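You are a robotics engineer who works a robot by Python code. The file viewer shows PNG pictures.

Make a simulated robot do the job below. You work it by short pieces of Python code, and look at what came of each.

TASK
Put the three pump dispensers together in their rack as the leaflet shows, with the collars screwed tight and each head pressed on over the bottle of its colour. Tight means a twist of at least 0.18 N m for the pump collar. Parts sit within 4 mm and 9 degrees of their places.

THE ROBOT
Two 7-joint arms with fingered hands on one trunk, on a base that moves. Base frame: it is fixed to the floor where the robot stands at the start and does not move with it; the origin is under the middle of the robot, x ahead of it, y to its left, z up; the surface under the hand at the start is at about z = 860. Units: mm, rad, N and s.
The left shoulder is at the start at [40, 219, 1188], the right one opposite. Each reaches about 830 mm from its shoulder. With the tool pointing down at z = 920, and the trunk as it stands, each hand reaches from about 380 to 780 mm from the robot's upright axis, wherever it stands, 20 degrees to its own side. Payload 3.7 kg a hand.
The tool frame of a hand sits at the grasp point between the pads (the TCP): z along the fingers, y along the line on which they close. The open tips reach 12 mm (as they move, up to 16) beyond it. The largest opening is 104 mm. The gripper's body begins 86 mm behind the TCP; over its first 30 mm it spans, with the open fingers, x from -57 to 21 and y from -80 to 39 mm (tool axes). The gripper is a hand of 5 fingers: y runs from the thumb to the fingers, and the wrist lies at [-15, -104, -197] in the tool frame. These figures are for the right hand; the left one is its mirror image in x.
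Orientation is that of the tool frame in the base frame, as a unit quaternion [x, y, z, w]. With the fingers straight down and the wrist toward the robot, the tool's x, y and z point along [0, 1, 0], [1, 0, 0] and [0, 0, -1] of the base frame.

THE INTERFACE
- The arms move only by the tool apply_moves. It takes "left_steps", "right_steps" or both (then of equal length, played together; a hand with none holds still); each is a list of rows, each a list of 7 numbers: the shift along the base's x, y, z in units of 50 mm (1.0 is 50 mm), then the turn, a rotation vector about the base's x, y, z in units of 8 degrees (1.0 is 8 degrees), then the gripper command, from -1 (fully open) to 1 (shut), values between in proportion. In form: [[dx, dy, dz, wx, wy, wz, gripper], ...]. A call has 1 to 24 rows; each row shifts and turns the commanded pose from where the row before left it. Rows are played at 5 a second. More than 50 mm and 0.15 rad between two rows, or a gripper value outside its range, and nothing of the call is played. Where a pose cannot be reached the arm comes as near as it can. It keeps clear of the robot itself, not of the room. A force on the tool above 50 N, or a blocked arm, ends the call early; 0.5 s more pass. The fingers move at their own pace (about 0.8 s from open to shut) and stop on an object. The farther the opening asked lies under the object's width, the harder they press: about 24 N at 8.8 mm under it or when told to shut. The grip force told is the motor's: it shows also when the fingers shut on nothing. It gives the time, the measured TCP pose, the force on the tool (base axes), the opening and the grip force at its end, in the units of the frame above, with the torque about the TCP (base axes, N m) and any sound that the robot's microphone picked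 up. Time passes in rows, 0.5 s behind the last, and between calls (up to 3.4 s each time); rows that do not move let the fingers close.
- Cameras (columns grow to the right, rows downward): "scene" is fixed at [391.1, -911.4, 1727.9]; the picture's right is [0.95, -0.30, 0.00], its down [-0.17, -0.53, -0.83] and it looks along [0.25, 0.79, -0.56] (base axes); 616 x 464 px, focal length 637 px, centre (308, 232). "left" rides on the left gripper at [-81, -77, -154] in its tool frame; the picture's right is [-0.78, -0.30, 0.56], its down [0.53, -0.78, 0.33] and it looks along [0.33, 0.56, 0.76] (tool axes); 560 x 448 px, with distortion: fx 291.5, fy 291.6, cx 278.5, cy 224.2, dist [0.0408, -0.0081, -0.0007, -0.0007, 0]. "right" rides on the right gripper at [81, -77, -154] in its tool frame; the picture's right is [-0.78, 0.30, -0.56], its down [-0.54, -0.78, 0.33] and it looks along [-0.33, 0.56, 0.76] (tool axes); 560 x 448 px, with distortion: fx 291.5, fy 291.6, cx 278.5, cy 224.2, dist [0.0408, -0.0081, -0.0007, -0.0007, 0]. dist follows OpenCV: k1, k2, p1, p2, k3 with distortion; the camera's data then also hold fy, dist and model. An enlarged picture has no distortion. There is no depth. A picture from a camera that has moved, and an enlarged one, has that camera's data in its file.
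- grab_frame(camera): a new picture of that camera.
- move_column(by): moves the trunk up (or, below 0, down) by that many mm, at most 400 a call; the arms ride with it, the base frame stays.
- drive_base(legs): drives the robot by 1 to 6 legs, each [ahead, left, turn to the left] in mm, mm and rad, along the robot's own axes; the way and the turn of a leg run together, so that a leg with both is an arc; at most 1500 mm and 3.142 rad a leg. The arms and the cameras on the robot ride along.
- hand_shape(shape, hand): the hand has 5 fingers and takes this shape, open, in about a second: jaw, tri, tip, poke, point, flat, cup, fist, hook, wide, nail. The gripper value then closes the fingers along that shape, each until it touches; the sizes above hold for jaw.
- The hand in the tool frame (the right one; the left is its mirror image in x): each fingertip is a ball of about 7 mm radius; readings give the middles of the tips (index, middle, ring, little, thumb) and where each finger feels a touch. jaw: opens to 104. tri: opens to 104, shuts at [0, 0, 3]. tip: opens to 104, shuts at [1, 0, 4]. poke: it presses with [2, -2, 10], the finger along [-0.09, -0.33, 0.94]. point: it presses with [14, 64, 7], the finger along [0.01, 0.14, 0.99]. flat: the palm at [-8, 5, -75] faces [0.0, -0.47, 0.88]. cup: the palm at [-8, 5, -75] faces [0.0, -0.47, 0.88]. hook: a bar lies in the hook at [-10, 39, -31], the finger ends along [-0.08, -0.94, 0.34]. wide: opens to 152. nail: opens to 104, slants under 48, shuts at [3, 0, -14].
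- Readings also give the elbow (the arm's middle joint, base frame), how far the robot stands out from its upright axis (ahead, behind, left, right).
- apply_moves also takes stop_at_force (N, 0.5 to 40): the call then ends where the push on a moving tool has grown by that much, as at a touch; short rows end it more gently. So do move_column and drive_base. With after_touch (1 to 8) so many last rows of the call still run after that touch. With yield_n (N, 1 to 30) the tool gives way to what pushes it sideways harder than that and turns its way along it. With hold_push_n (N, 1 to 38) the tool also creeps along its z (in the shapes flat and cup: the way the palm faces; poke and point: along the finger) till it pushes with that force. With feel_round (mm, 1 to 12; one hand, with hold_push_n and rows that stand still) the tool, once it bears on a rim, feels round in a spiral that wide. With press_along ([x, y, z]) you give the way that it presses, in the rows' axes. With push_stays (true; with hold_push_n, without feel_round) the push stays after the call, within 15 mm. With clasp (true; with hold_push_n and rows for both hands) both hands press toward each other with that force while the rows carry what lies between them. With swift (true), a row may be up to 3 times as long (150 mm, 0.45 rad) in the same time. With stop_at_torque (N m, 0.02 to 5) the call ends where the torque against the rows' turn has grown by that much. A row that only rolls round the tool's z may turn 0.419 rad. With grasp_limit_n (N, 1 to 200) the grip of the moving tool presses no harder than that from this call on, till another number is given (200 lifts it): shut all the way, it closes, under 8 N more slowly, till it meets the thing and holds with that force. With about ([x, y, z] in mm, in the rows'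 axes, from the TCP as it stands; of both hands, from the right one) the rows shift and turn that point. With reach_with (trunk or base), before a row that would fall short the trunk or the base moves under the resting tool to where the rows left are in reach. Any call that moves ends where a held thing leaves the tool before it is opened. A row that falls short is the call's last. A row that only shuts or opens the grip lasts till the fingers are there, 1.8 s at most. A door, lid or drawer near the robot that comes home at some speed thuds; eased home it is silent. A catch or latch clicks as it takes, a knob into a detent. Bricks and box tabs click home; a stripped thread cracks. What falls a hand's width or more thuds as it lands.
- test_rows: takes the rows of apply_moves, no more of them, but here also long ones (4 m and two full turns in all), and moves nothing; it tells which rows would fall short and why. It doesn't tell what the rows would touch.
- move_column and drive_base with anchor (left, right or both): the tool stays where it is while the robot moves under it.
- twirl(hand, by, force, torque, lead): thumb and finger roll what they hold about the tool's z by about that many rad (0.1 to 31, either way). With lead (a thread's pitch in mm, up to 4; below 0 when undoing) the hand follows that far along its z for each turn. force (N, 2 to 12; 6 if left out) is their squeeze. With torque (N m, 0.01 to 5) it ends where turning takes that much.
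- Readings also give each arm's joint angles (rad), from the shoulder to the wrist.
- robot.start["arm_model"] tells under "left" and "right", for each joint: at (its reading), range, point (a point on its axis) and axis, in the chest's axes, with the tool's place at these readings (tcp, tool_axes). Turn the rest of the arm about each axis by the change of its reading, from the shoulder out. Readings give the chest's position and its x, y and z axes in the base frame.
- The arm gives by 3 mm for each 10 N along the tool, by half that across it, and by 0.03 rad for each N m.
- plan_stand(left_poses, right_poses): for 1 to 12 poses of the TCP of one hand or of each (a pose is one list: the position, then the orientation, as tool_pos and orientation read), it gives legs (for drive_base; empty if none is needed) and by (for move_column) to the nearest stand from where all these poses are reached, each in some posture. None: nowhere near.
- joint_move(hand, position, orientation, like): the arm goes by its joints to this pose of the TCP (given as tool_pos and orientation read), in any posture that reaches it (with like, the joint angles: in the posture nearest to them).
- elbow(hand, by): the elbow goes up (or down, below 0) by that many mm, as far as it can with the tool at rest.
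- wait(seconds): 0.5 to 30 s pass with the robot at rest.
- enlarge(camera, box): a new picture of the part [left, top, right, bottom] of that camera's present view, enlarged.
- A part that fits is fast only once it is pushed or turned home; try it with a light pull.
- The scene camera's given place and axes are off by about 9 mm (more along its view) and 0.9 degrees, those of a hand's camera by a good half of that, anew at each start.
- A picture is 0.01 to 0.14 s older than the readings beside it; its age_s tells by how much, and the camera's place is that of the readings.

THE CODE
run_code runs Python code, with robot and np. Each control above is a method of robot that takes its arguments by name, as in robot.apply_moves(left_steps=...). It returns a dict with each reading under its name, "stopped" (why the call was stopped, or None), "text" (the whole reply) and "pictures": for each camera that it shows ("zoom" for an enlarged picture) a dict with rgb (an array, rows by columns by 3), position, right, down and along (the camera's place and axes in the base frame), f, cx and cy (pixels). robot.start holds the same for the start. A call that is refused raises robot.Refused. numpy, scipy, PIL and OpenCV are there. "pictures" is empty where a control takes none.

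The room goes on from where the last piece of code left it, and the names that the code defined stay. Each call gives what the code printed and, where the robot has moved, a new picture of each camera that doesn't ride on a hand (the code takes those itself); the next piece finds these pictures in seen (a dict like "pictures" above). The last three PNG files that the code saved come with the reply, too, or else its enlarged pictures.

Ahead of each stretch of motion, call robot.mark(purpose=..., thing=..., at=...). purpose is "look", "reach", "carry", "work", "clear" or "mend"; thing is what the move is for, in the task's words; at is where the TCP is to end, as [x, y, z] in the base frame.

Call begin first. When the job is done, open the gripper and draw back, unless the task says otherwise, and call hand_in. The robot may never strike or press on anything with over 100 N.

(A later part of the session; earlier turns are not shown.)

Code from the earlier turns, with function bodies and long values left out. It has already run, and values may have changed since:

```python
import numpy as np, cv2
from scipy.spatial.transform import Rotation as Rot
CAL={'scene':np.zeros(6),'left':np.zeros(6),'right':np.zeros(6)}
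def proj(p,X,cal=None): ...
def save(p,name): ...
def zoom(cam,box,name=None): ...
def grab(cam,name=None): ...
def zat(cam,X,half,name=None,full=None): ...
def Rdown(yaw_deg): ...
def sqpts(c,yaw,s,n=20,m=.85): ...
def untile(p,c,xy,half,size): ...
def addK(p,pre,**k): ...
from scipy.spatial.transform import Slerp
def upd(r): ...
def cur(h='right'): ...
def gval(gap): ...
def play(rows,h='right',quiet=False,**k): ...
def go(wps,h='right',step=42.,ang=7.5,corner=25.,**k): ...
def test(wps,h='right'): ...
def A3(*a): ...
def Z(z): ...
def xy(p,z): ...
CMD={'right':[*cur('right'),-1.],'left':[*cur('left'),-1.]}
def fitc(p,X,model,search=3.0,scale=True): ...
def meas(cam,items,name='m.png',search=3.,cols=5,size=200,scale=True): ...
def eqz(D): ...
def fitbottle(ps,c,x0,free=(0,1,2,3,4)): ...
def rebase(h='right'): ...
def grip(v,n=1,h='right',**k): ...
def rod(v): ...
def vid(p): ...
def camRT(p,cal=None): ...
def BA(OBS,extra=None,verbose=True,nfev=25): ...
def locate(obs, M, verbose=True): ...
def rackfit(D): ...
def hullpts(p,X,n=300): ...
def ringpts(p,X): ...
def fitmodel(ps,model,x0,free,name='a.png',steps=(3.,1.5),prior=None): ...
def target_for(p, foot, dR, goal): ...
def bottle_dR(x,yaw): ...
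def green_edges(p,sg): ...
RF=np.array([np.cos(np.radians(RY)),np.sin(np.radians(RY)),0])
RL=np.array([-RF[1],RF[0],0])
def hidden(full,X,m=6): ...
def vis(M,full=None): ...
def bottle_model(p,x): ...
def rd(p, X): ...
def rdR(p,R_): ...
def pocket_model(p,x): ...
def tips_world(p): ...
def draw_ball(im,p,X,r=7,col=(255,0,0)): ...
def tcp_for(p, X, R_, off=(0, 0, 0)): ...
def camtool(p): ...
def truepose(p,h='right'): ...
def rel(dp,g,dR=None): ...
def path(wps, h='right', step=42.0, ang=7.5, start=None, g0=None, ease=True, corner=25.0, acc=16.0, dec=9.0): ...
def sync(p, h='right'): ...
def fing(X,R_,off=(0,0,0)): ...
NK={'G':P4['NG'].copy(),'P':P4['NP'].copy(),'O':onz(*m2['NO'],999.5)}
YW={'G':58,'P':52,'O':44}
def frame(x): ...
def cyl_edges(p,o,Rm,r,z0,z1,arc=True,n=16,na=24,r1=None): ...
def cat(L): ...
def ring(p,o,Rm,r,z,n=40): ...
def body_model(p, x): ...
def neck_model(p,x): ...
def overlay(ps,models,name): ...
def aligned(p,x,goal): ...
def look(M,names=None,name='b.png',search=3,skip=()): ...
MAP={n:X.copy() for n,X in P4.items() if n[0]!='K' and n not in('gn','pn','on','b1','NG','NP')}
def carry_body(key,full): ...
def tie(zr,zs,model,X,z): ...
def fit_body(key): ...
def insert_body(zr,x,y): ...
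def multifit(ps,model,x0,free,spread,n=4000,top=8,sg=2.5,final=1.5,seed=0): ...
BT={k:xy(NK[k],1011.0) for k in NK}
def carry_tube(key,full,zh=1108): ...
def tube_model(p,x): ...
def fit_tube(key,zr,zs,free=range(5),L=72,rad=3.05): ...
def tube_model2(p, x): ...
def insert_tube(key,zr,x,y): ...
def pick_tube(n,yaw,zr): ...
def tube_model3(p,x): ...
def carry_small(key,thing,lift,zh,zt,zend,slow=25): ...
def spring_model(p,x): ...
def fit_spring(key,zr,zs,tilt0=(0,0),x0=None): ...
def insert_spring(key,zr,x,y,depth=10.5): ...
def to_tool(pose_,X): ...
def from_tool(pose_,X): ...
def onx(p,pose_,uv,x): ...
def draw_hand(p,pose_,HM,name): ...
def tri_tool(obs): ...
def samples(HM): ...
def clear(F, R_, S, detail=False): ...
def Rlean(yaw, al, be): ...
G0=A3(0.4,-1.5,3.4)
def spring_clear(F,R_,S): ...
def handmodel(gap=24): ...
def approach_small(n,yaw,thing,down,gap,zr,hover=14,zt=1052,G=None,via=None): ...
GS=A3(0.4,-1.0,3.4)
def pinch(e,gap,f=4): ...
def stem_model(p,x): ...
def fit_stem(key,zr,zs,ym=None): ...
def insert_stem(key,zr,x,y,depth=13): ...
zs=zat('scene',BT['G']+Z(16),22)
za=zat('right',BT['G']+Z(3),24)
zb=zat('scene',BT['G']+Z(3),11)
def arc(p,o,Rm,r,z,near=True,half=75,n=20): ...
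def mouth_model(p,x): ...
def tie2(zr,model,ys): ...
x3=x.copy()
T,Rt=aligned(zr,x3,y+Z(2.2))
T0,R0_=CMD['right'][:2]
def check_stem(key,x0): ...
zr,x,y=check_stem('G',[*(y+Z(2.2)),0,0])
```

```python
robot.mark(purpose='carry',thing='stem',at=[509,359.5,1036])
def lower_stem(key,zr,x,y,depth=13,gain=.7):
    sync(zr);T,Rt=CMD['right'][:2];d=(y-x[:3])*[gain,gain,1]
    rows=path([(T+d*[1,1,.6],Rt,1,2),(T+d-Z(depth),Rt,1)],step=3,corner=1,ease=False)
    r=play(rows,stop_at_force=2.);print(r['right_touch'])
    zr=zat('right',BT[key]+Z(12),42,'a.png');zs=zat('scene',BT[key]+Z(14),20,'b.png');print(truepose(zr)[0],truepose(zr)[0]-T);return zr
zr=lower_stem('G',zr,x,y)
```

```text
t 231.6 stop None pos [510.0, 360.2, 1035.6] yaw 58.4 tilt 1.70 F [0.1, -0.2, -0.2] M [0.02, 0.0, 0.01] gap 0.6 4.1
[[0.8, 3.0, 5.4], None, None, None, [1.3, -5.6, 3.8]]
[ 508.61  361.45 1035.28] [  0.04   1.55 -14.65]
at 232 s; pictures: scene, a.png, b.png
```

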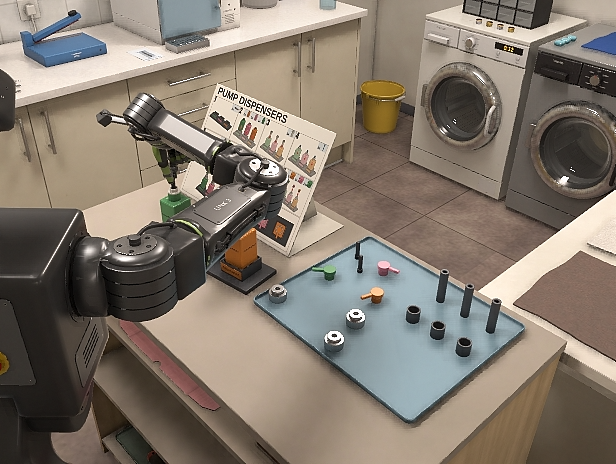

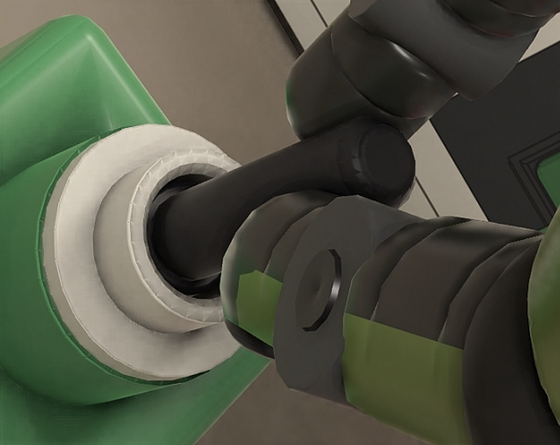

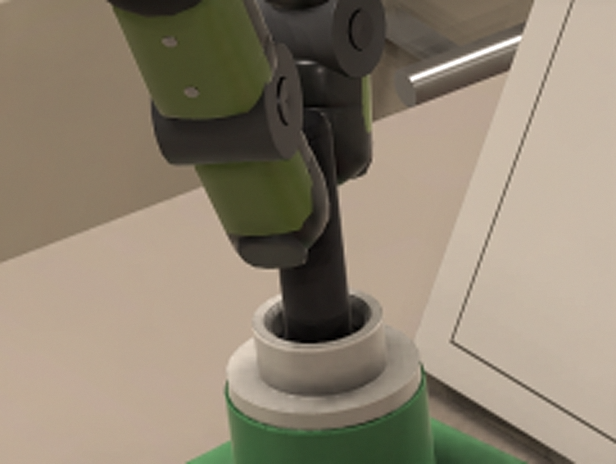

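```python
robot.mark(purpose='clear',thing='stem',at=list(cur()[0]+Z(35)))
r=grip(gval(22))
def standing_model(p,x):
    # x: top xyz, tilts
    o=np.array(x[:3]);Rm=frame(x)
    return cat([cyl_edges(p,o,Rm,4.68,-29,-4,arc=False,n=24),ring(p,o,Rm,3.25,0,20)])
zr=zat('right',BT['G']+Z(16),45);zs=zat('scene',BT['G']+Z(18),20)
y=tie2(zr,mouth_model,BT['G'])
x=multifit([zr,zs],standing_model,[*(y+Z(32)),0,0],range(5),[3,3,2,5,5],n=2000);print(x,x[:3]-y)
overlay([zr,zs],[(standing_model,x),(mouth_model,y)],'a.png')
```

```text
t 232.9 stop None pos [510.1, 360.1, 1035.5] yaw 58.4 tilt 1.70 F [0.1, 0.3, 0.1] M [-0.04, 0.0, -0.02] gap 24.1 0.0
tie [ 508.93  358.09 1011.  ] [ 1.42 -1.27  0.  ]
[ 509.69  359.23 1043.2    -1.03    0.73] [ 0.77  1.14 32.2 ]
at 233 s; pictures: scene, a.png
```

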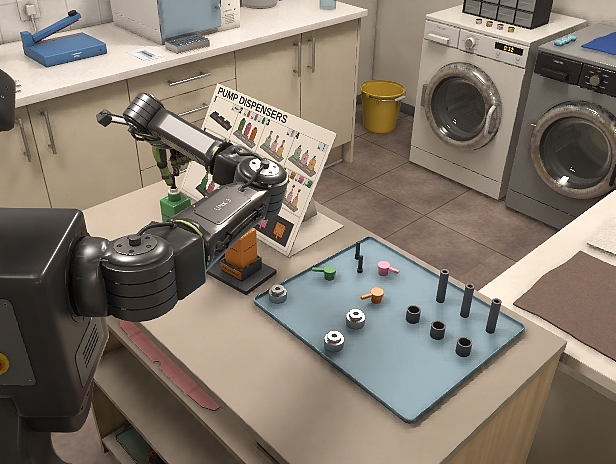

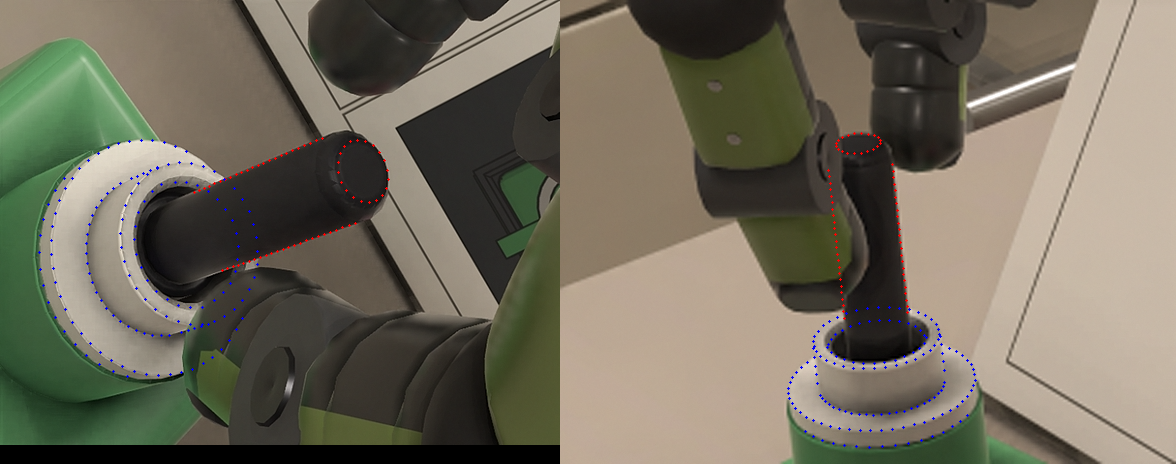

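```python
e=approach_small('s2',18,'stem',9,20,zr,G=GS,zt=1075,via=xy(BT['O'],1070)-70*RL)
pinch(e,20);MAP.pop('s2')
def carry_small(key,thing,lift,zh,zt,zend,slow=25,G=G0,side=100):
    sync(grab('right'));T,Rt=CMD['right'][:2];Rk=Rdown(YW[key])
    pre=xy(BT['O'],zt)-side*RL+10*RF
    robot.mark(purpose='carry',thing=thing,at=list(xy(BT[key],zend)))
    f=np.linalg.norm((pre-T)[:2])/(np.linalg.norm((pre-T)[:2])+np.linalg.norm((pre-BT[key])[:2]))
    H=xy(fing(BT[key],Rk,G),zh)
    wps=[(T+Z(lift),Rt,1,slow),(pre,Slerp([0,1],Rot.concatenate([Rt,Rk]))(f),1),(xy(H,zt),Rk,1),(H,Rk,1,9)]
    r=go(wps,corner=20);print(r['right_touch'],r['right_joint angles'])
carry_small('P','stem',70,1056,1074,1036,G=GS)
pz=truepose(grab('right'));print(pz[0]-CMD['right'][0])
zr,x,y=check_stem('P',[*from_tool(pz,GS+[0,0,36]),0,0]);print(truepose(zr)[0]-CMD['right'][0])
```

```text
t 237.9 stop None pos [873.4, 116.2, 928.2] yaw 18.1 tilt 0.16 F [-0.2, 0.3, -0.1] M [0.03, 0.03, 0.03] gap 24.1 0.0
view corr [ 0.25 -0.25  0.6 ] [-0.05 -0.02  0.1 ] res {'gh': 0.05, 'oh': 0.34, 'ph': 0.25, 's1': 0.05, 's2': 0.31, 'u1': 0.19}
err [ 1.57  0.07 -0.48] seen [ 0.15 -0.31  0.  ]
t 239.0 stop None pos [872.5, 116.0, 905.5] yaw 18.0 tilt 0.47 F [0.4, -0.3, 0.9] M [0.01, -0.04, -0.01] gap 19.6 0.1
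view corr [ 0.46  0.61 -0.29] [-0.02 -0.04  0.03] res {'gh': 0.07, 'oh': 0.08, 'ph': 0.1, 's1': 0.1}
in fingers [-0.9  -1.19  3.81] e [ 0.22 -1.29 -0.42] [[1.1, 16.3, 3.7], [-8.6, -3.8, -49.6], [-25.0, -6.7, -57.1], [-36.0, -8.6, -63.3], [-0.2, -15.9, 2.5]]
t 240.3 stop None pos [871.9, 115.1, 906.0] yaw 18.1 tilt 0.36 F [0.4, 0.3, 1.0] M [-0.01, 0.01, -0.02] gap 3.2 4.1
[[0.7, 3.9, 3.6], None, None, None, [0.7, -5.4, 3.3]] [[0.5, 8.4, 4.8], [-9.0, -3.8, -50.9], [-25.0, -7.1, -59.1], [-35.5, -8.4, -65.3], [0.3, -11.3, 3.1]]
t 244.8 stop None pos [562.5, 275.7, 1055.3] yaw 51.6 tilt 0.11 F [-0.1, -0.5, -0.4] M [-0.01, -0.03, 0.0] gap 2.4 4.5
[[0.5, 4.3, 3.4], None, None, None, [-0.7, -5.0, 2.9]] [1.407, 0.782, -1.192, 1.833, -2.255, 1.677, -1.902]
[-1.92 -0.58 -0.7 ]
tie [ 564.33  275.04 1011.  ] [ 0.97 -0.28  0.  ]
[ 563.52  274.85 1055.3 ]
stem [ 562.06  272.56 1017.81   -2.94    1.25] off [-2.27 -2.49  6.81]
[-0.94 -0.86 -0.7 ]
at 245 s; pictures: scene, b.png, c.png, a.png
```

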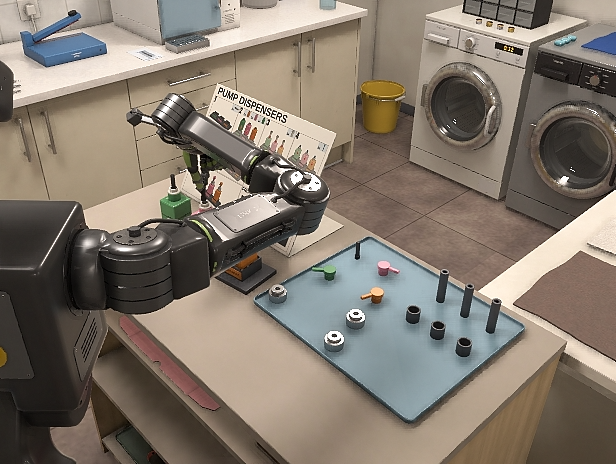

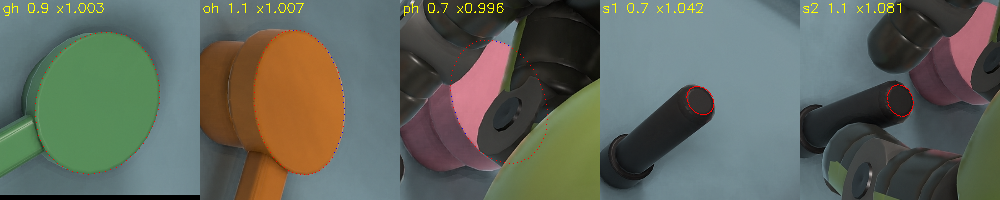

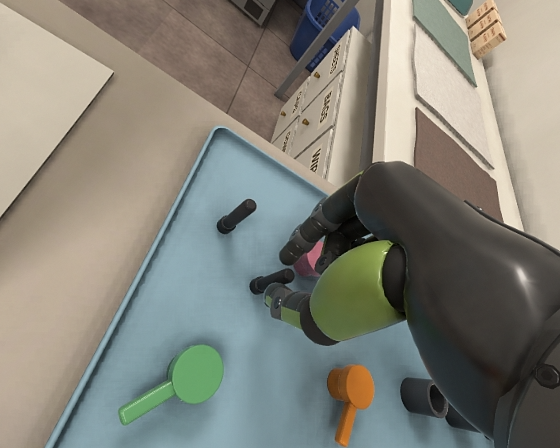

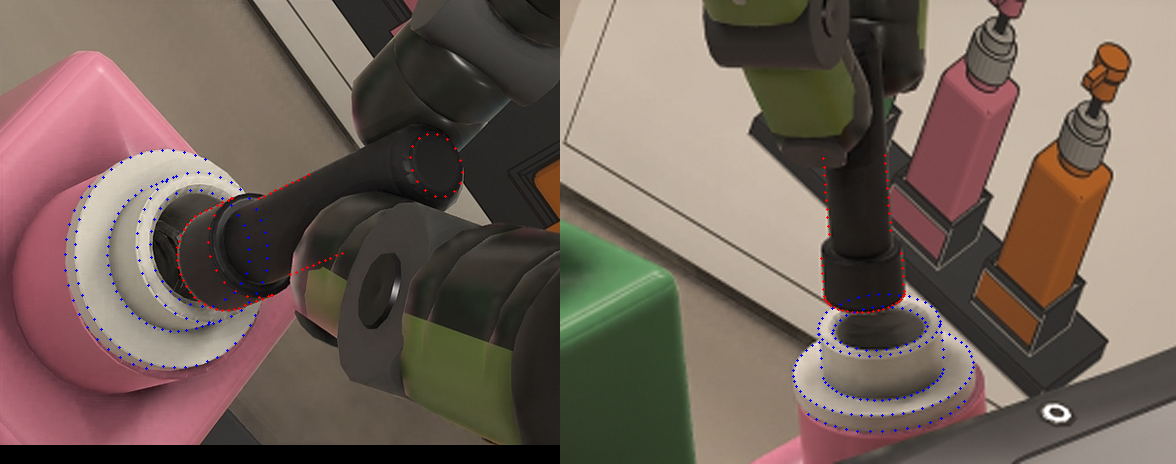

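```python
def prealign(key,zr,x,y,h=2.2,k=.4):
    old=CMD['right'][0].copy();sync(zr);err=CMD['right'][0]-old;CMD['right'][0]=CMD['right'][0]-k*err
    T,Rt=aligned(zr,x,y+Z(h));print('err',err,T)
    return go([(T,Rt,1,4)],corner=1)
prealign('P',zr,x,y)
zr,x,y=check_stem('P',[*(y+Z(2.2)),0,0])
if np.hypot(*(x[:2]-y[:2]))<1.0 and np.hypot(x[3],x[4])<2.5:
    zr=lower_stem('P',zr,x,y,12.6)
```

```text
err [-0.94 -0.86 -0.7 ] [ 564.97  275.41 1050.78]
t 246.3 stop None pos [565.2, 274.6, 1050.4] yaw 51.9 tilt 3.47 F [-0.2, 0.1, 0.1] M [0.0, -0.01, 0.01] gap 2.4 3.9
tie [ 564.33  275.04 1011.  ] [0.41 0.48 0.  ]
[ 565.05  274.04 1050.07]
stem [ 564.21  273.68 1012.89    0.04    0.06] off [-0.12 -1.37  1.89]
at 246 s; pictures: scene, a.png
```

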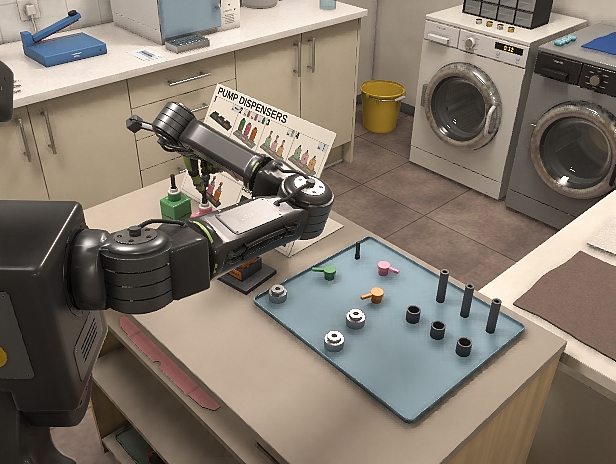

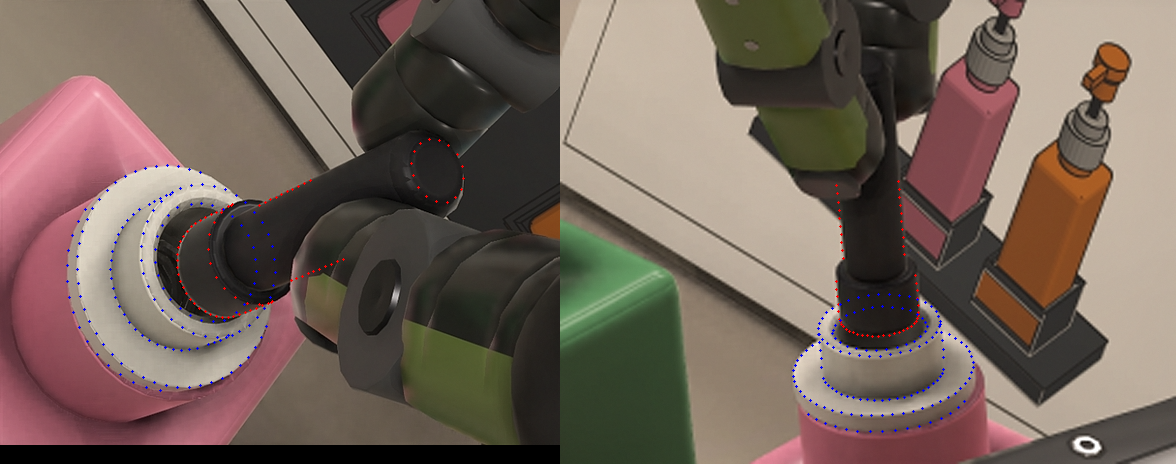

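```python
def lower_stem(key,zr,x,y,depth=12.6,gain=.75):
    sync(zr);T,Rt=CMD['right'][:2];d=(y-x[:3])*[gain,gain,1]
    rows=[rel(d*[1,1,.3],1)]+[rel(Z(d[2]*.35),1)]*2+[rel(-Z(depth/5),1)]*5
    r=play(rows,stop_at_force=2.);print(r['right_touch'])
    zr=zat('right',BT[key]+Z(12),42,'a.png');zs=zat('scene',BT[key]+Z(14),20,'b.png');print(truepose(zr)[0],truepose(zr)[0]-T);return zr
zr=lower_stem('P',zr,x,y)
```

```text
t 248.4 stop None pos [563.6, 274.2, 1035.4] yaw 51.9 tilt 3.47 F [0.4, 0.5, 0.8] M [-0.02, 0.0, 0.02] gap 2.4 4.0
[[0.6, 3.8, 3.5], None, None, None, [0.4, -5.0, 2.6]]
[ 564.74  275.53 1035.67] [ -0.31   1.5  -14.4 ]
at 248 s; pictures: scene, a.png, b.png
```

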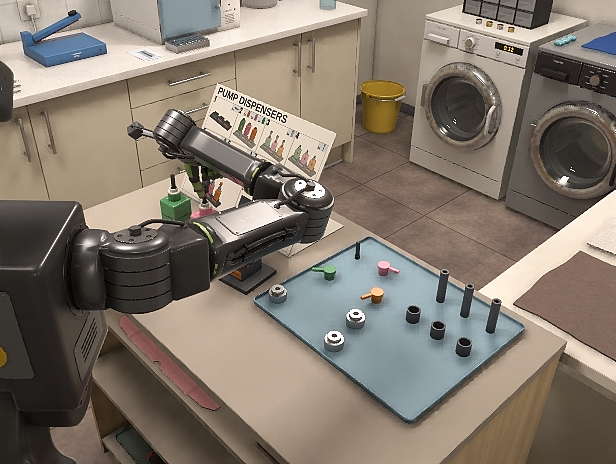

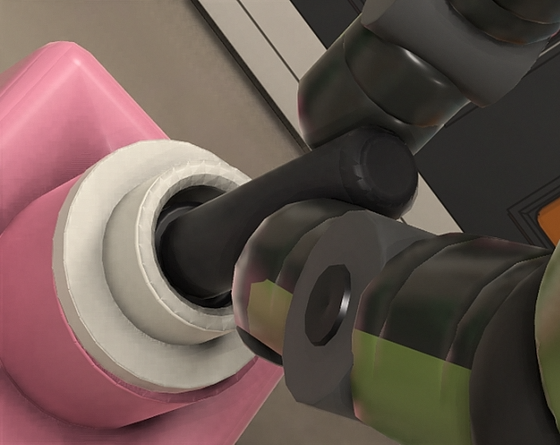

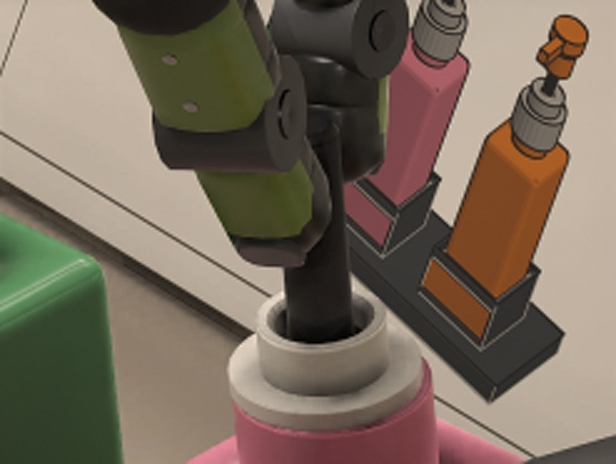

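```python
robot.mark(purpose='clear',thing='stem',at=list(cur()[0]+Z(35)))
r=grip(gval(22));zr=zat('right',BT['P']+Z(16),45)
e=approach_small('s1',22,'stem',9,20,zr,G=GS,zt=1075,via=xy(BT['O'],1062)-60*RL)
STP={}
for k in 'GP':
    zs=zat('scene',BT[k]+Z(18),20);x=multifit([zs],standing_model,[*(BT[k]+Z(32.2)),0,0],(0,1,4),[3,3,4],n=500,top=4);print(k,x,x[:3]-BT[k])
pinch(e,20);MAP.pop('s1')
YW['O']=52
carry_small('O','stem',70,1056,1070,1036,G=GS,side=60)
pz=truepose(grab('right'));print(pz[0]-CMD['right'][0])
zr,x,y=check_stem('O',[*from_tool(pz,GS+[0,0,36]),0,0]);print(truepose(zr)[0]-CMD['right'][0])
```

```text
t 249.7 stop None pos [563.6, 274.2, 1035.1] yaw 51.9 tilt 3.47 F [0.5, -0.1, 0.6] M [0.0, -0.02, -0.02] gap 23.7 0.1
t 254.0 stop None pos [886.1, 166.2, 929.9] yaw 21.9 tilt 0.00 F [0.6, 0.0, 0.5] M [0.01, -0.02, 0.04] gap 22.8 0.0
view corr [-0.35 -0.68 -0.04] [-0.01  0.   -0.  ] res {'s1': 0.07}
err [-0.49 -0.32  1.24] seen [0.03 0.06 0.  ]
t 255.0 stop None pos [885.8, 166.6, 906.0] yaw 22.0 tilt 0.26 F [1.1, 0.2, -0.2] M [0.01, -0.04, 0.0] gap 17.6 0.2
view corr [0.34 0.16 0.19] [-0.  0. -0.] res {'s1': 0.04}
in fingers [ 1.3 -1.4  4. ] e [-0.72  0.69 -0.6 ] [[0.2, 17.2, 4.8], [-9.3, -3.8, -46.4], [-25.4, -7.0, -54.7], [-36.4, -8.5, -60.9], [0.8, -17.7, 3.8]]
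G [ 509.65  359.25 1043.2     0.      0.47] [ 0.72  1.16 32.2 ]
P [ 564.65  274.31 1043.2     0.      0.85] [ 0.32 -0.73 32.2 ]
t 256.5 stop None pos [885.4, 166.1, 904.5] yaw 22.0 tilt 0.32 F [-0.5, 0.5, -0.1] M [-0.02, -0.04, 0.05] gap 4.3 3.9
[[0.3, 4.6, 4.2], None, None, None, [-2.1, -3.3, 3.3]] [[1.1, 8.0, 3.7], [-8.7, -3.9, -51.9], [-25.0, -6.6, -59.4], [-36.4, -7.7, -66.4], [-1.1, -9.7, 2.8]]
t 260.5 stop None pos [623.6, 192.1, 1054.5] yaw 52.1 tilt 0.26 F [-0.3, -0.4, -0.5] M [-0.01, -0.01, -0.04] gap 1.7 4.1
[[0.1, 5.1, 4.0], None, None, None, [-0.8, -4.6, 4.1]] [1.319, 1.087, -1.033, 2.042, -2.15, 1.665, -2.011]
[-0.22  0.78  0.3 ]
tie [ 622.17  190.88 1011.  ] [ 0.46 -0.54  0.  ]
[ 622.55  191.78 1056.3 ]
stem [ 623.81  189.08 1018.5    -2.8     1.29] off [ 1.64 -1.8   7.5 ]
[0.24 0.24 0.3 ]
at 261 s; pictures: scene, b.png, c.png, a.png
```

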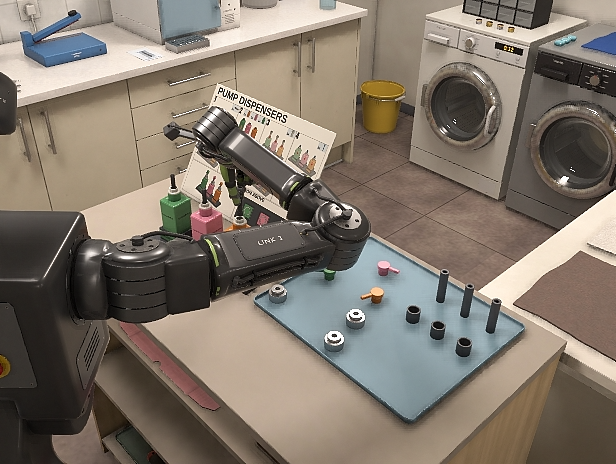

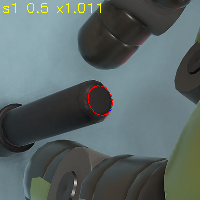

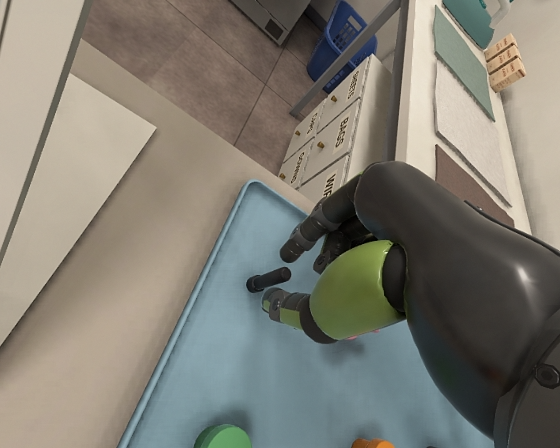

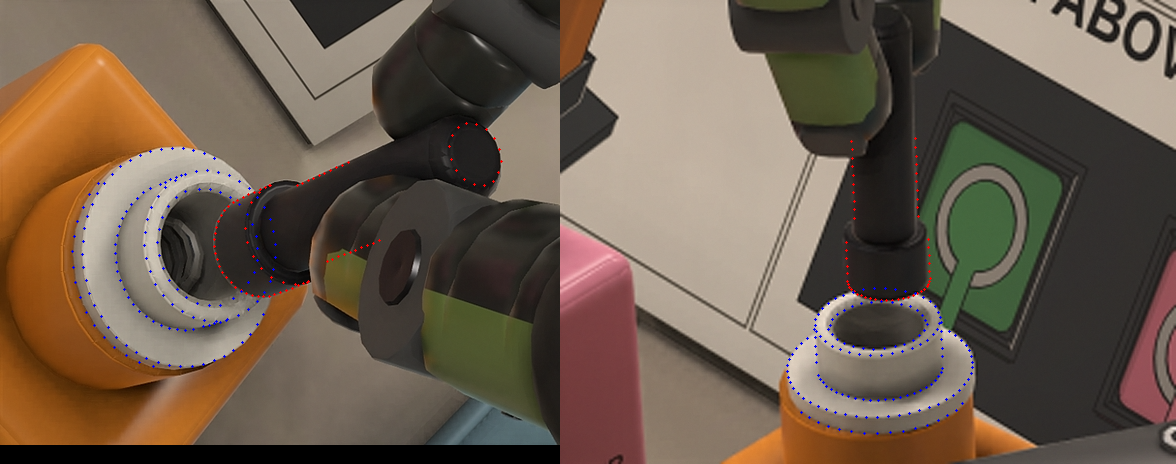

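```python
x[0]-=.3
prealign('O',zr,x,y)
zr,x,y=check_stem('O',[*(y+Z(2.2)),0,0]);import shutil;shutil.copy('a.png','c.png')
if np.hypot(*(x[:2]-y[:2]))<1.6 and np.hypot(x[3],x[4])<2.5:
    zr=lower_stem('O',zr,x,y,12.6)
```

```text
err [0.24 0.24 0.3 ] [ 620.35  191.73 1051.06]
t 261.7 stop None pos [619.4, 192.8, 1050.9] yaw 52.0 tilt 2.88 F [0.4, 1.1, 0.2] M [0.01, 0.01, -0.02] gap 1.7 3.6
tie [ 622.17  190.88 1011.  ] [ 0.82 -0.3   0.  ]
[ 620.76  191.94 1051.23]
stem [ 622.11  191.03 1013.84   -0.12    0.35] off [-0.06  0.15  2.84]
t 263.7 stop None pos [619.9, 191.7, 1034.3] yaw 52.0 tilt 2.88 F [-0.4, 0.6, 1.8] M [-0.01, 0.0, 0.01] gap 1.7 4.5
[[-0.2, 4.8, 4.0], None, None, None, [-1.2, -4.1, 4.2]]
[ 620.4   193.35 1036.18] [ -0.36   1.41 -15.05]
at 264 s; pictures: scene, c.png, a.png, b.png
```

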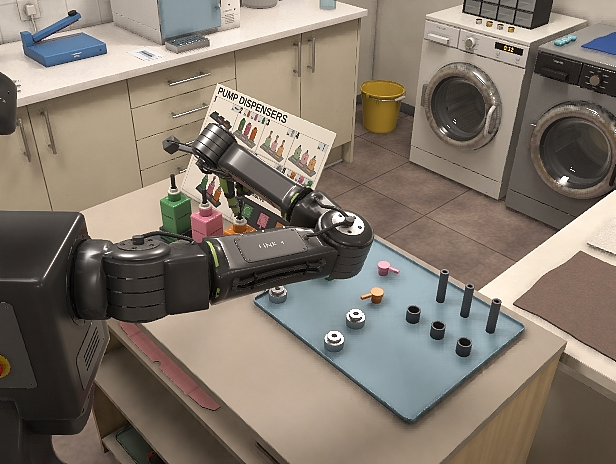

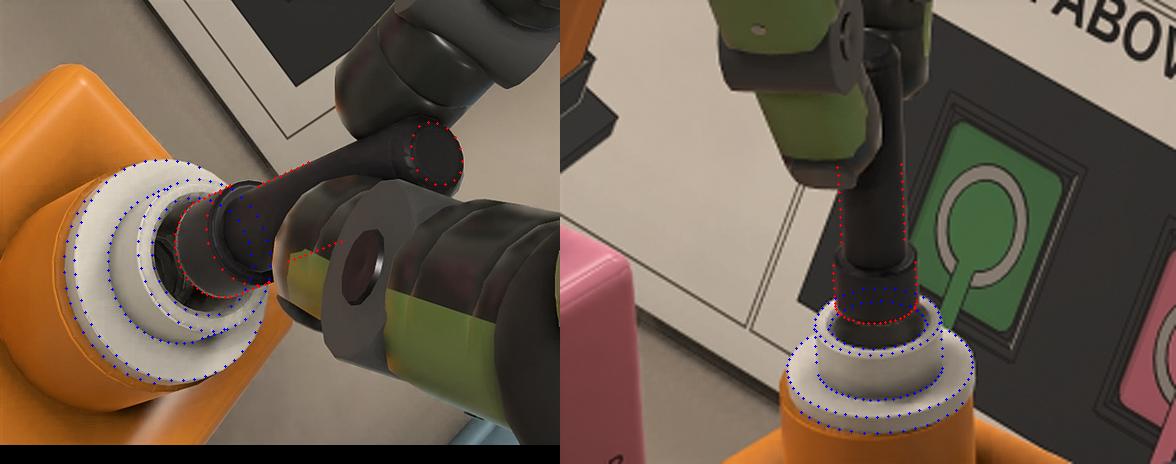

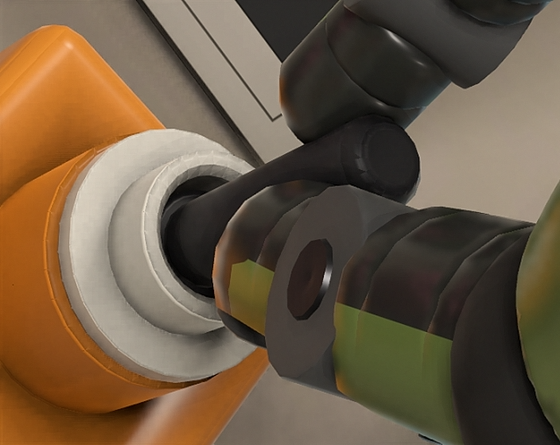

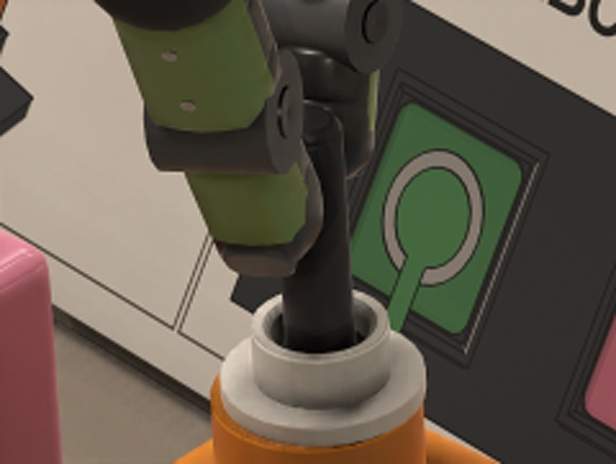

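```python
robot.mark(purpose='clear',thing='stem',at=list(cur()[0]+Z(35)))
r=grip(gval(24));zr=zat('right',BT['O']+Z(16),45)
cz=zat('scene',MAP['cC']-Z(12),18)
def collar_full(p,x):
    # x: top xyz, tilts, boss r, skirt r, boss height, whole height
    o=np.array(x[:3]);Rm=frame(x)
    return cat([ring(p,o,Rm,x[5],0,40),ring(p,o,Rm,5.6,0,20),arc(p,o,Rm,x[6],-x[7],True,120,40),cyl_edges(p,o,Rm,x[6],-x[8],-x[7]-1,n=8,na=30)])
x=fitmodel([cz],collar_full,[*MAP['cC'],0,0,13.3,18.8,9,26],(0,1,5,6,7,8),name='a.png');print(x,MAP['cC'])
save(np.clip((cz['rgb']/255.)**.6*255,0,255).astype(np.uint8),'b.png')
```

```text
t 265.0 stop None pos [619.8, 191.2, 1034.7] yaw 52.0 tilt 2.87 F [-0.3, -0.9, -0.2] M [-0.01, 0.01, 0.0] gap 24.9 0.0
[736.2  -86.14 893.32   0.     0.    13.22  18.51   8.4   27.03] [736.21 -86.05 893.32]
at 265 s; pictures: scene, a.png, b.png
```

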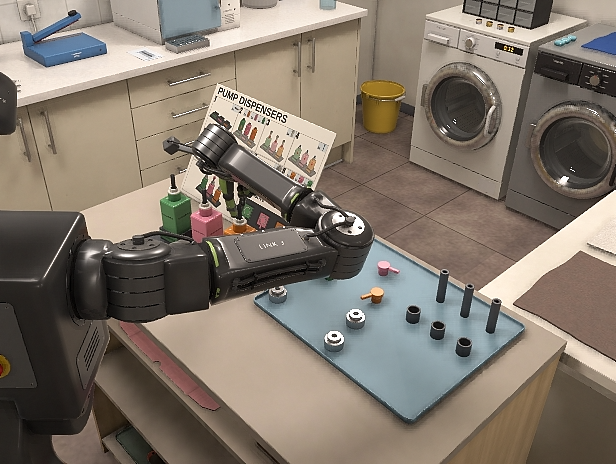

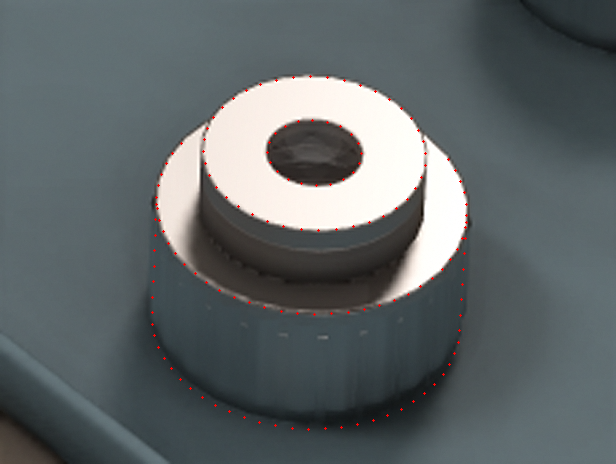

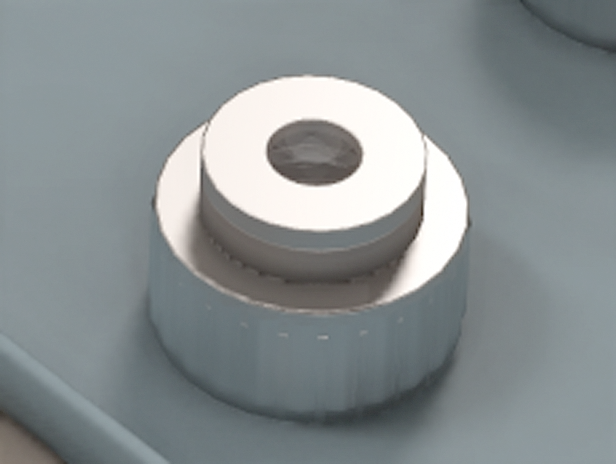

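```python
GC=A3(0.4,-0.8,3.4)
e=approach_small('cB',5,'pump collar',2.4,38,zr,G=GC,zt=1075,hover=16,via=xy(BT['O'],1060)-90*RL)
STP={}
for k in 'GPO':
    zs=zat('scene',BT[k]+Z(18),20);x=multifit([zs],standing_model,[*(BT[k]+Z(32.2)),0,0],(0,1,4),[3,3,4],n=500,top=4);print(k,x,x[:3]-BT[k]);STP[k]=x[:3]
zoom('scene',[150,165,275,260],'a.png')
```

```text
t 268.6 stop None pos [801.1, -38.5, 910.4] yaw 5.2 tilt 0.57 F [-0.2, -0.4, 0.4] M [-0.02, -0.01, -0.01] gap 39.1 0.0
view corr [-0.31  0.55  0.24] [ 0.1   0.14 -0.  ] res {'cB': 0.27, 'cC': 0.19, 'gh': 0.3, 'oh': 0.16, 'ph': 0.17, 'v1': 0.2, 'v2': 0.06, 'v3': 0.21}
err [ 2.43 -0.24  0.28] seen [ 0.24 -0.22  0.  ]
t 269.7 stop None pos [798.8, -38.3, 892.0] yaw 5.1 tilt 0.26 F [1.0, 0.0, -0.9] M [0.03, 0.0, -0.05] gap 38.0 0.0
view corr [-0.66 -0.09 -0.59] [0.13 0.17 0.1 ] res {'cB': 0.33, 'cC': 0.15, 'oh': 0.15, 'ph': 0.04, 'v1': 0.13, 'v3': 0.19}
in fingers [-0.44  0.15  3.4 ] e [ 1.03 -0.75 -0.01] [[0.2, 25.4, 3.8], [-9.0, -4.1, -47.2], [-25.6, -7.5, -55.7], [-35.9, -8.0, -61.9], [0.0, -27.1, 3.8]]
G [ 509.69  359.33 1043.2     0.      0.54] [ 0.76  1.24 32.2 ]
P [ 564.64  274.33 1043.2     0.      0.84] [ 0.31 -0.71 32.2 ]
O [ 622.21  190.74 1043.2     0.     -0.44] [ 0.04 -0.14 32.2 ]
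at 270 s; pictures: scene, b.png, c.png, a.png
```

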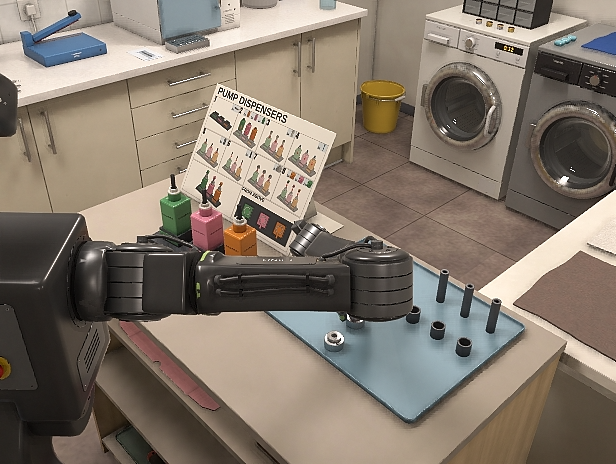

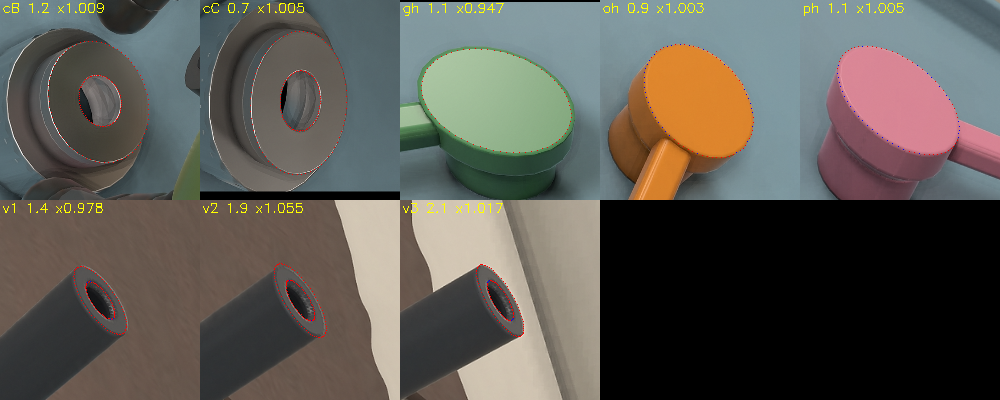

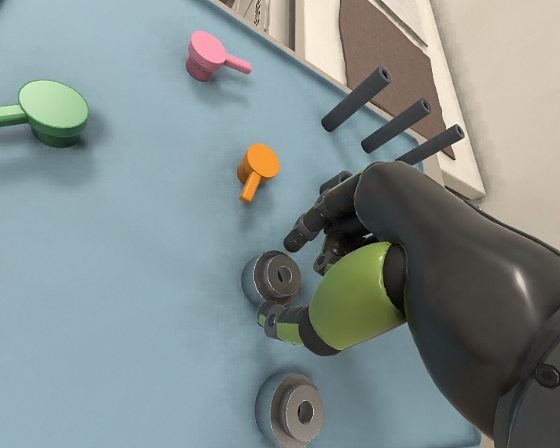

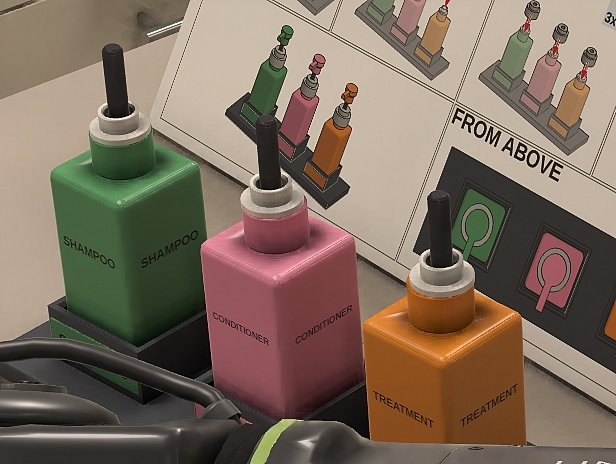

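```python
pinch(e,38,6);MAP.pop('cB')
zat('right',cur()[0]-Z(5),42,'c.png')
carry_small('G','pump collar',70,1073,1090,1019,G=GC)
zr=zat('right',BT['G']+Z(36),52,'a.png');zs=zat('scene',BT['G']+Z(28),24,'b.png')
```

```text
t 270.9 stop None pos [798.6, -38.3, 891.3] yaw 5.1 tilt 0.26 F [0.2, 0.6, 0.0] M [0.04, -0.03, 0.01] gap 24.8 6.0
[[-1.2, 15.7, 5.3], None, None, None, [1.0, -12.6, 4.2]] [[-0.3, 19.0, 3.9], [-7.7, -3.4, -47.8], [-25.4, -6.8, -56.0], [-36.5, -7.8, -62.7], [-0.7, -19.5, 3.4]]
t 276.0 stop None pos [509.2, 357.5, 1074.0] yaw 58.1 tilt 0.11 F [0.0, -0.4, -0.1] M [-0.01, -0.02, -0.02] gap 23.3 5.9
[[-0.9, 14.0, 3.2], None, None, None, [0.9, -12.1, 3.2]] [1.539, 0.51, -1.253, 1.501, -2.222, 1.602, -2.03]
at 276 s; pictures: scene, c.png, a.png, b.png
```

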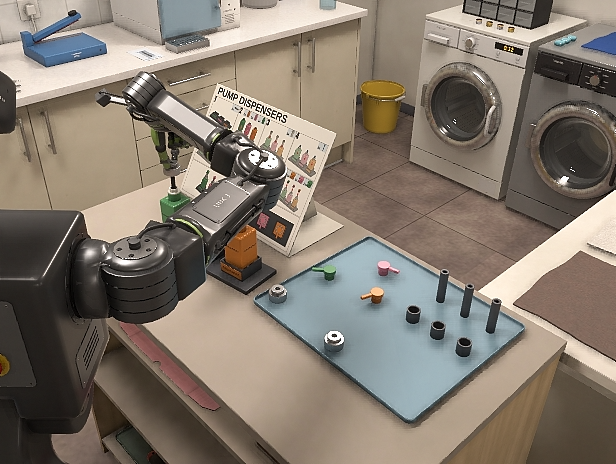

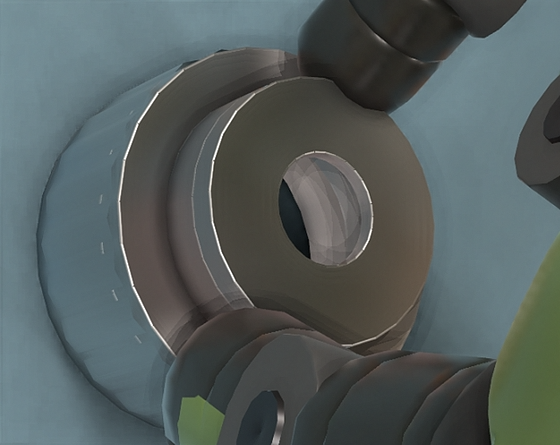

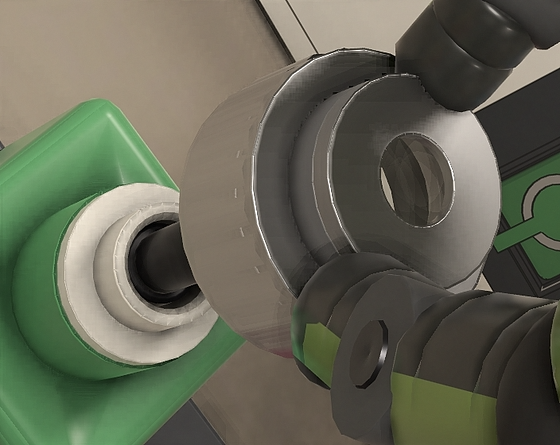

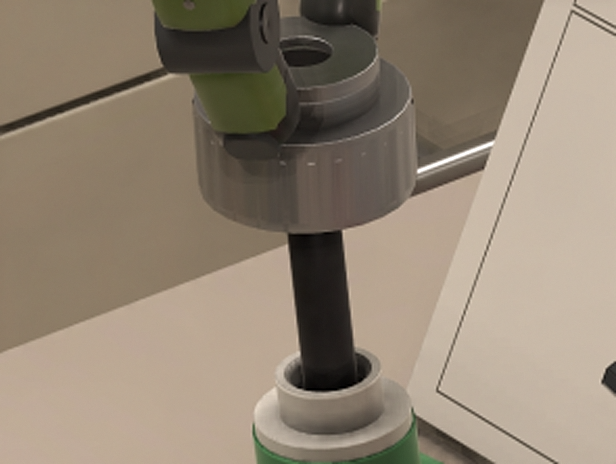

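```python
def collar_model(p,x):
    # x: top centre xyz, tilts
    o=np.array(x[:3]);Rm=frame(x)
    return cat([ring(p,o,Rm,13.2,0,36),ring(p,o,Rm,5.6,0,24),arc(p,o,Rm,18.5,-8.4,True,105,36),cyl_edges(p,o,Rm,18.6,-25.6,-10,n=8,na=36)])
def check_collar(key,x0=None,tie=True,zc=36,spread=(2.5,2.5,2,4,4)):
    zr=zat('right',BT[key]+Z(zc),52);zs=zat('scene',BT[key]+Z(zc-6),24)
    y=tie2(zr,mouth_model,BT[key]) if tie else BT[key];pz=truepose(zr);print(pz[0])
    x0=[*from_tool(pz,GC-[0,0,2.4]),0,0] if x0 is None else x0
    x=multifit([zr,zs],collar_model,x0,range(5),spread,n=1500,top=6,sg=2.5);print('collar',x,'off',x[:3]-y,'in fingers',to_tool(pz,x[:3]))
    overlay([zr,zs],[(collar_model,x)]+([(mouth_model,y)] if tie else []),'a.png');return zr,x,y
zr,x,y=check_collar('G');print(CMD['right'][0],STP['G'],NK['G'])
```

```text
tie [ 508.93  358.09 1011.  ] [-1.52 -0.31  0.  ]
[ 509.01  357.06 1074.79]
collar [ 510.68  357.42 1075.34    1.29    3.97] off [ 1.76 -0.67 64.34] in fingers [-0.52  0.8   1.45]
[ 508.88  358.59 1073.  ] [ 509.69  359.33 1043.2 ] [508.91 358.23 999.26]
at 276 s; pictures: a.png
```

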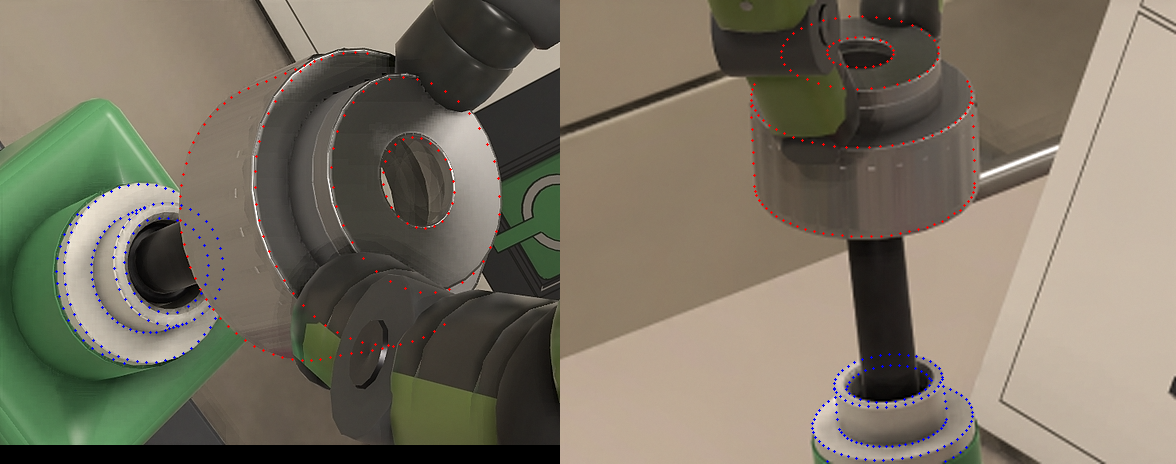

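```python
old=CMD['right'][0].copy();sync(zr);err=CMD['right'][0]-old;CMD['right'][0]=CMD['right'][0]-.4*err
goal=A3(509.4,358.9,1053)
T,Rt=aligned(zr,x,goal);print(T)
r=go([(T+Z(14),Rt,1,5),(T,Rt,1,6)],corner=1)
zr,x,y=check_collar('G',zc=26)
```

```text
[ 507.77  358.52 1052.35]
t 278.2 stop None pos [509.2, 357.8, 1051.4] yaw 58.0 tilt 4.47 F [-0.7, 0.8, -0.4] M [0.01, 0.0, 0.0] gap 23.8 5.9
tie [ 508.93  358.09 1011.  ] [ 0.28 -0.93  0.  ]
[ 508.54  358.   1050.69]
collar [ 510.24  358.56 1051.78   -2.1    -1.24] off [ 1.31  0.48 40.78] in fingers [-0.52  1.01  1.03]
at 278 s; pictures: scene, a.png
```

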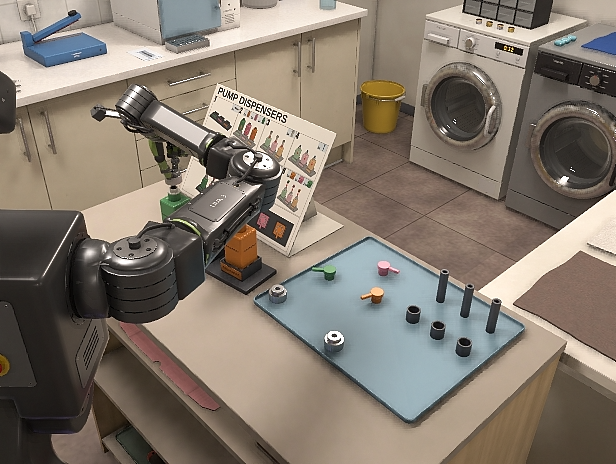

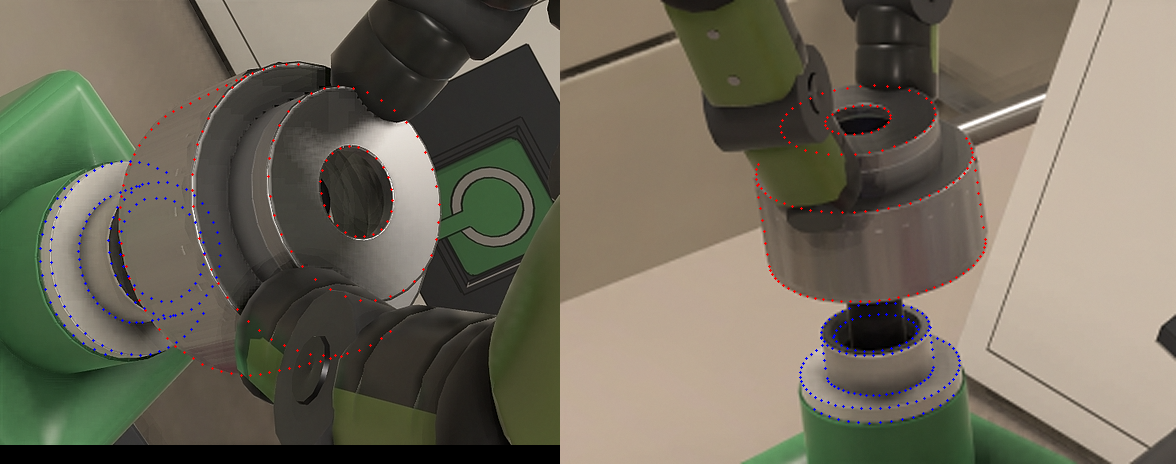

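```python
sync(zr);x3=x.copy();x3[3:5]*=.75
T,Rt=aligned(zr,x3,A3(509.4,359.0,1049));T2,_=aligned(zr,x3,A3(509.0,358.3,1031));T3=T2-Z(16);print(T,T2)
rows=path([(T,Rt,1,2),(T2,Rt,1,4),(T3,Rt,1,3)],corner=1,ease=False)
r=play(rows,stop_at_force=3);print(r['right_touch'])
zr,x,y=check_collar('G',zc=8,tie=False)
```

```text
[ 507.68  358.46 1047.92] [ 507.28  357.76 1029.92]
t 281.9 stop stopped in row 15 (right hand): the force on the tool changed by as much as was asked; the commanded pose now lies on the row's line, as far along as the tool got pos [508.7, 358.6, 1019.7] yaw 58.0 tilt 3.01 F [0.2, 0.1, 0.7] M [0.02, -0.01, -0.03] gap 24.7 5.8
[[-1.3, 15.3, 5.1], None, None, None, [0.8, -13.1, 2.9]]
[ 507.62  358.49 1019.44]
collar [ 508.93  359.1  1021.17   -0.8     1.64] off [ 0.01  1.01 10.17] in fingers [-0.16  0.87  0.34]
at 282 s; pictures: scene, a.png
```

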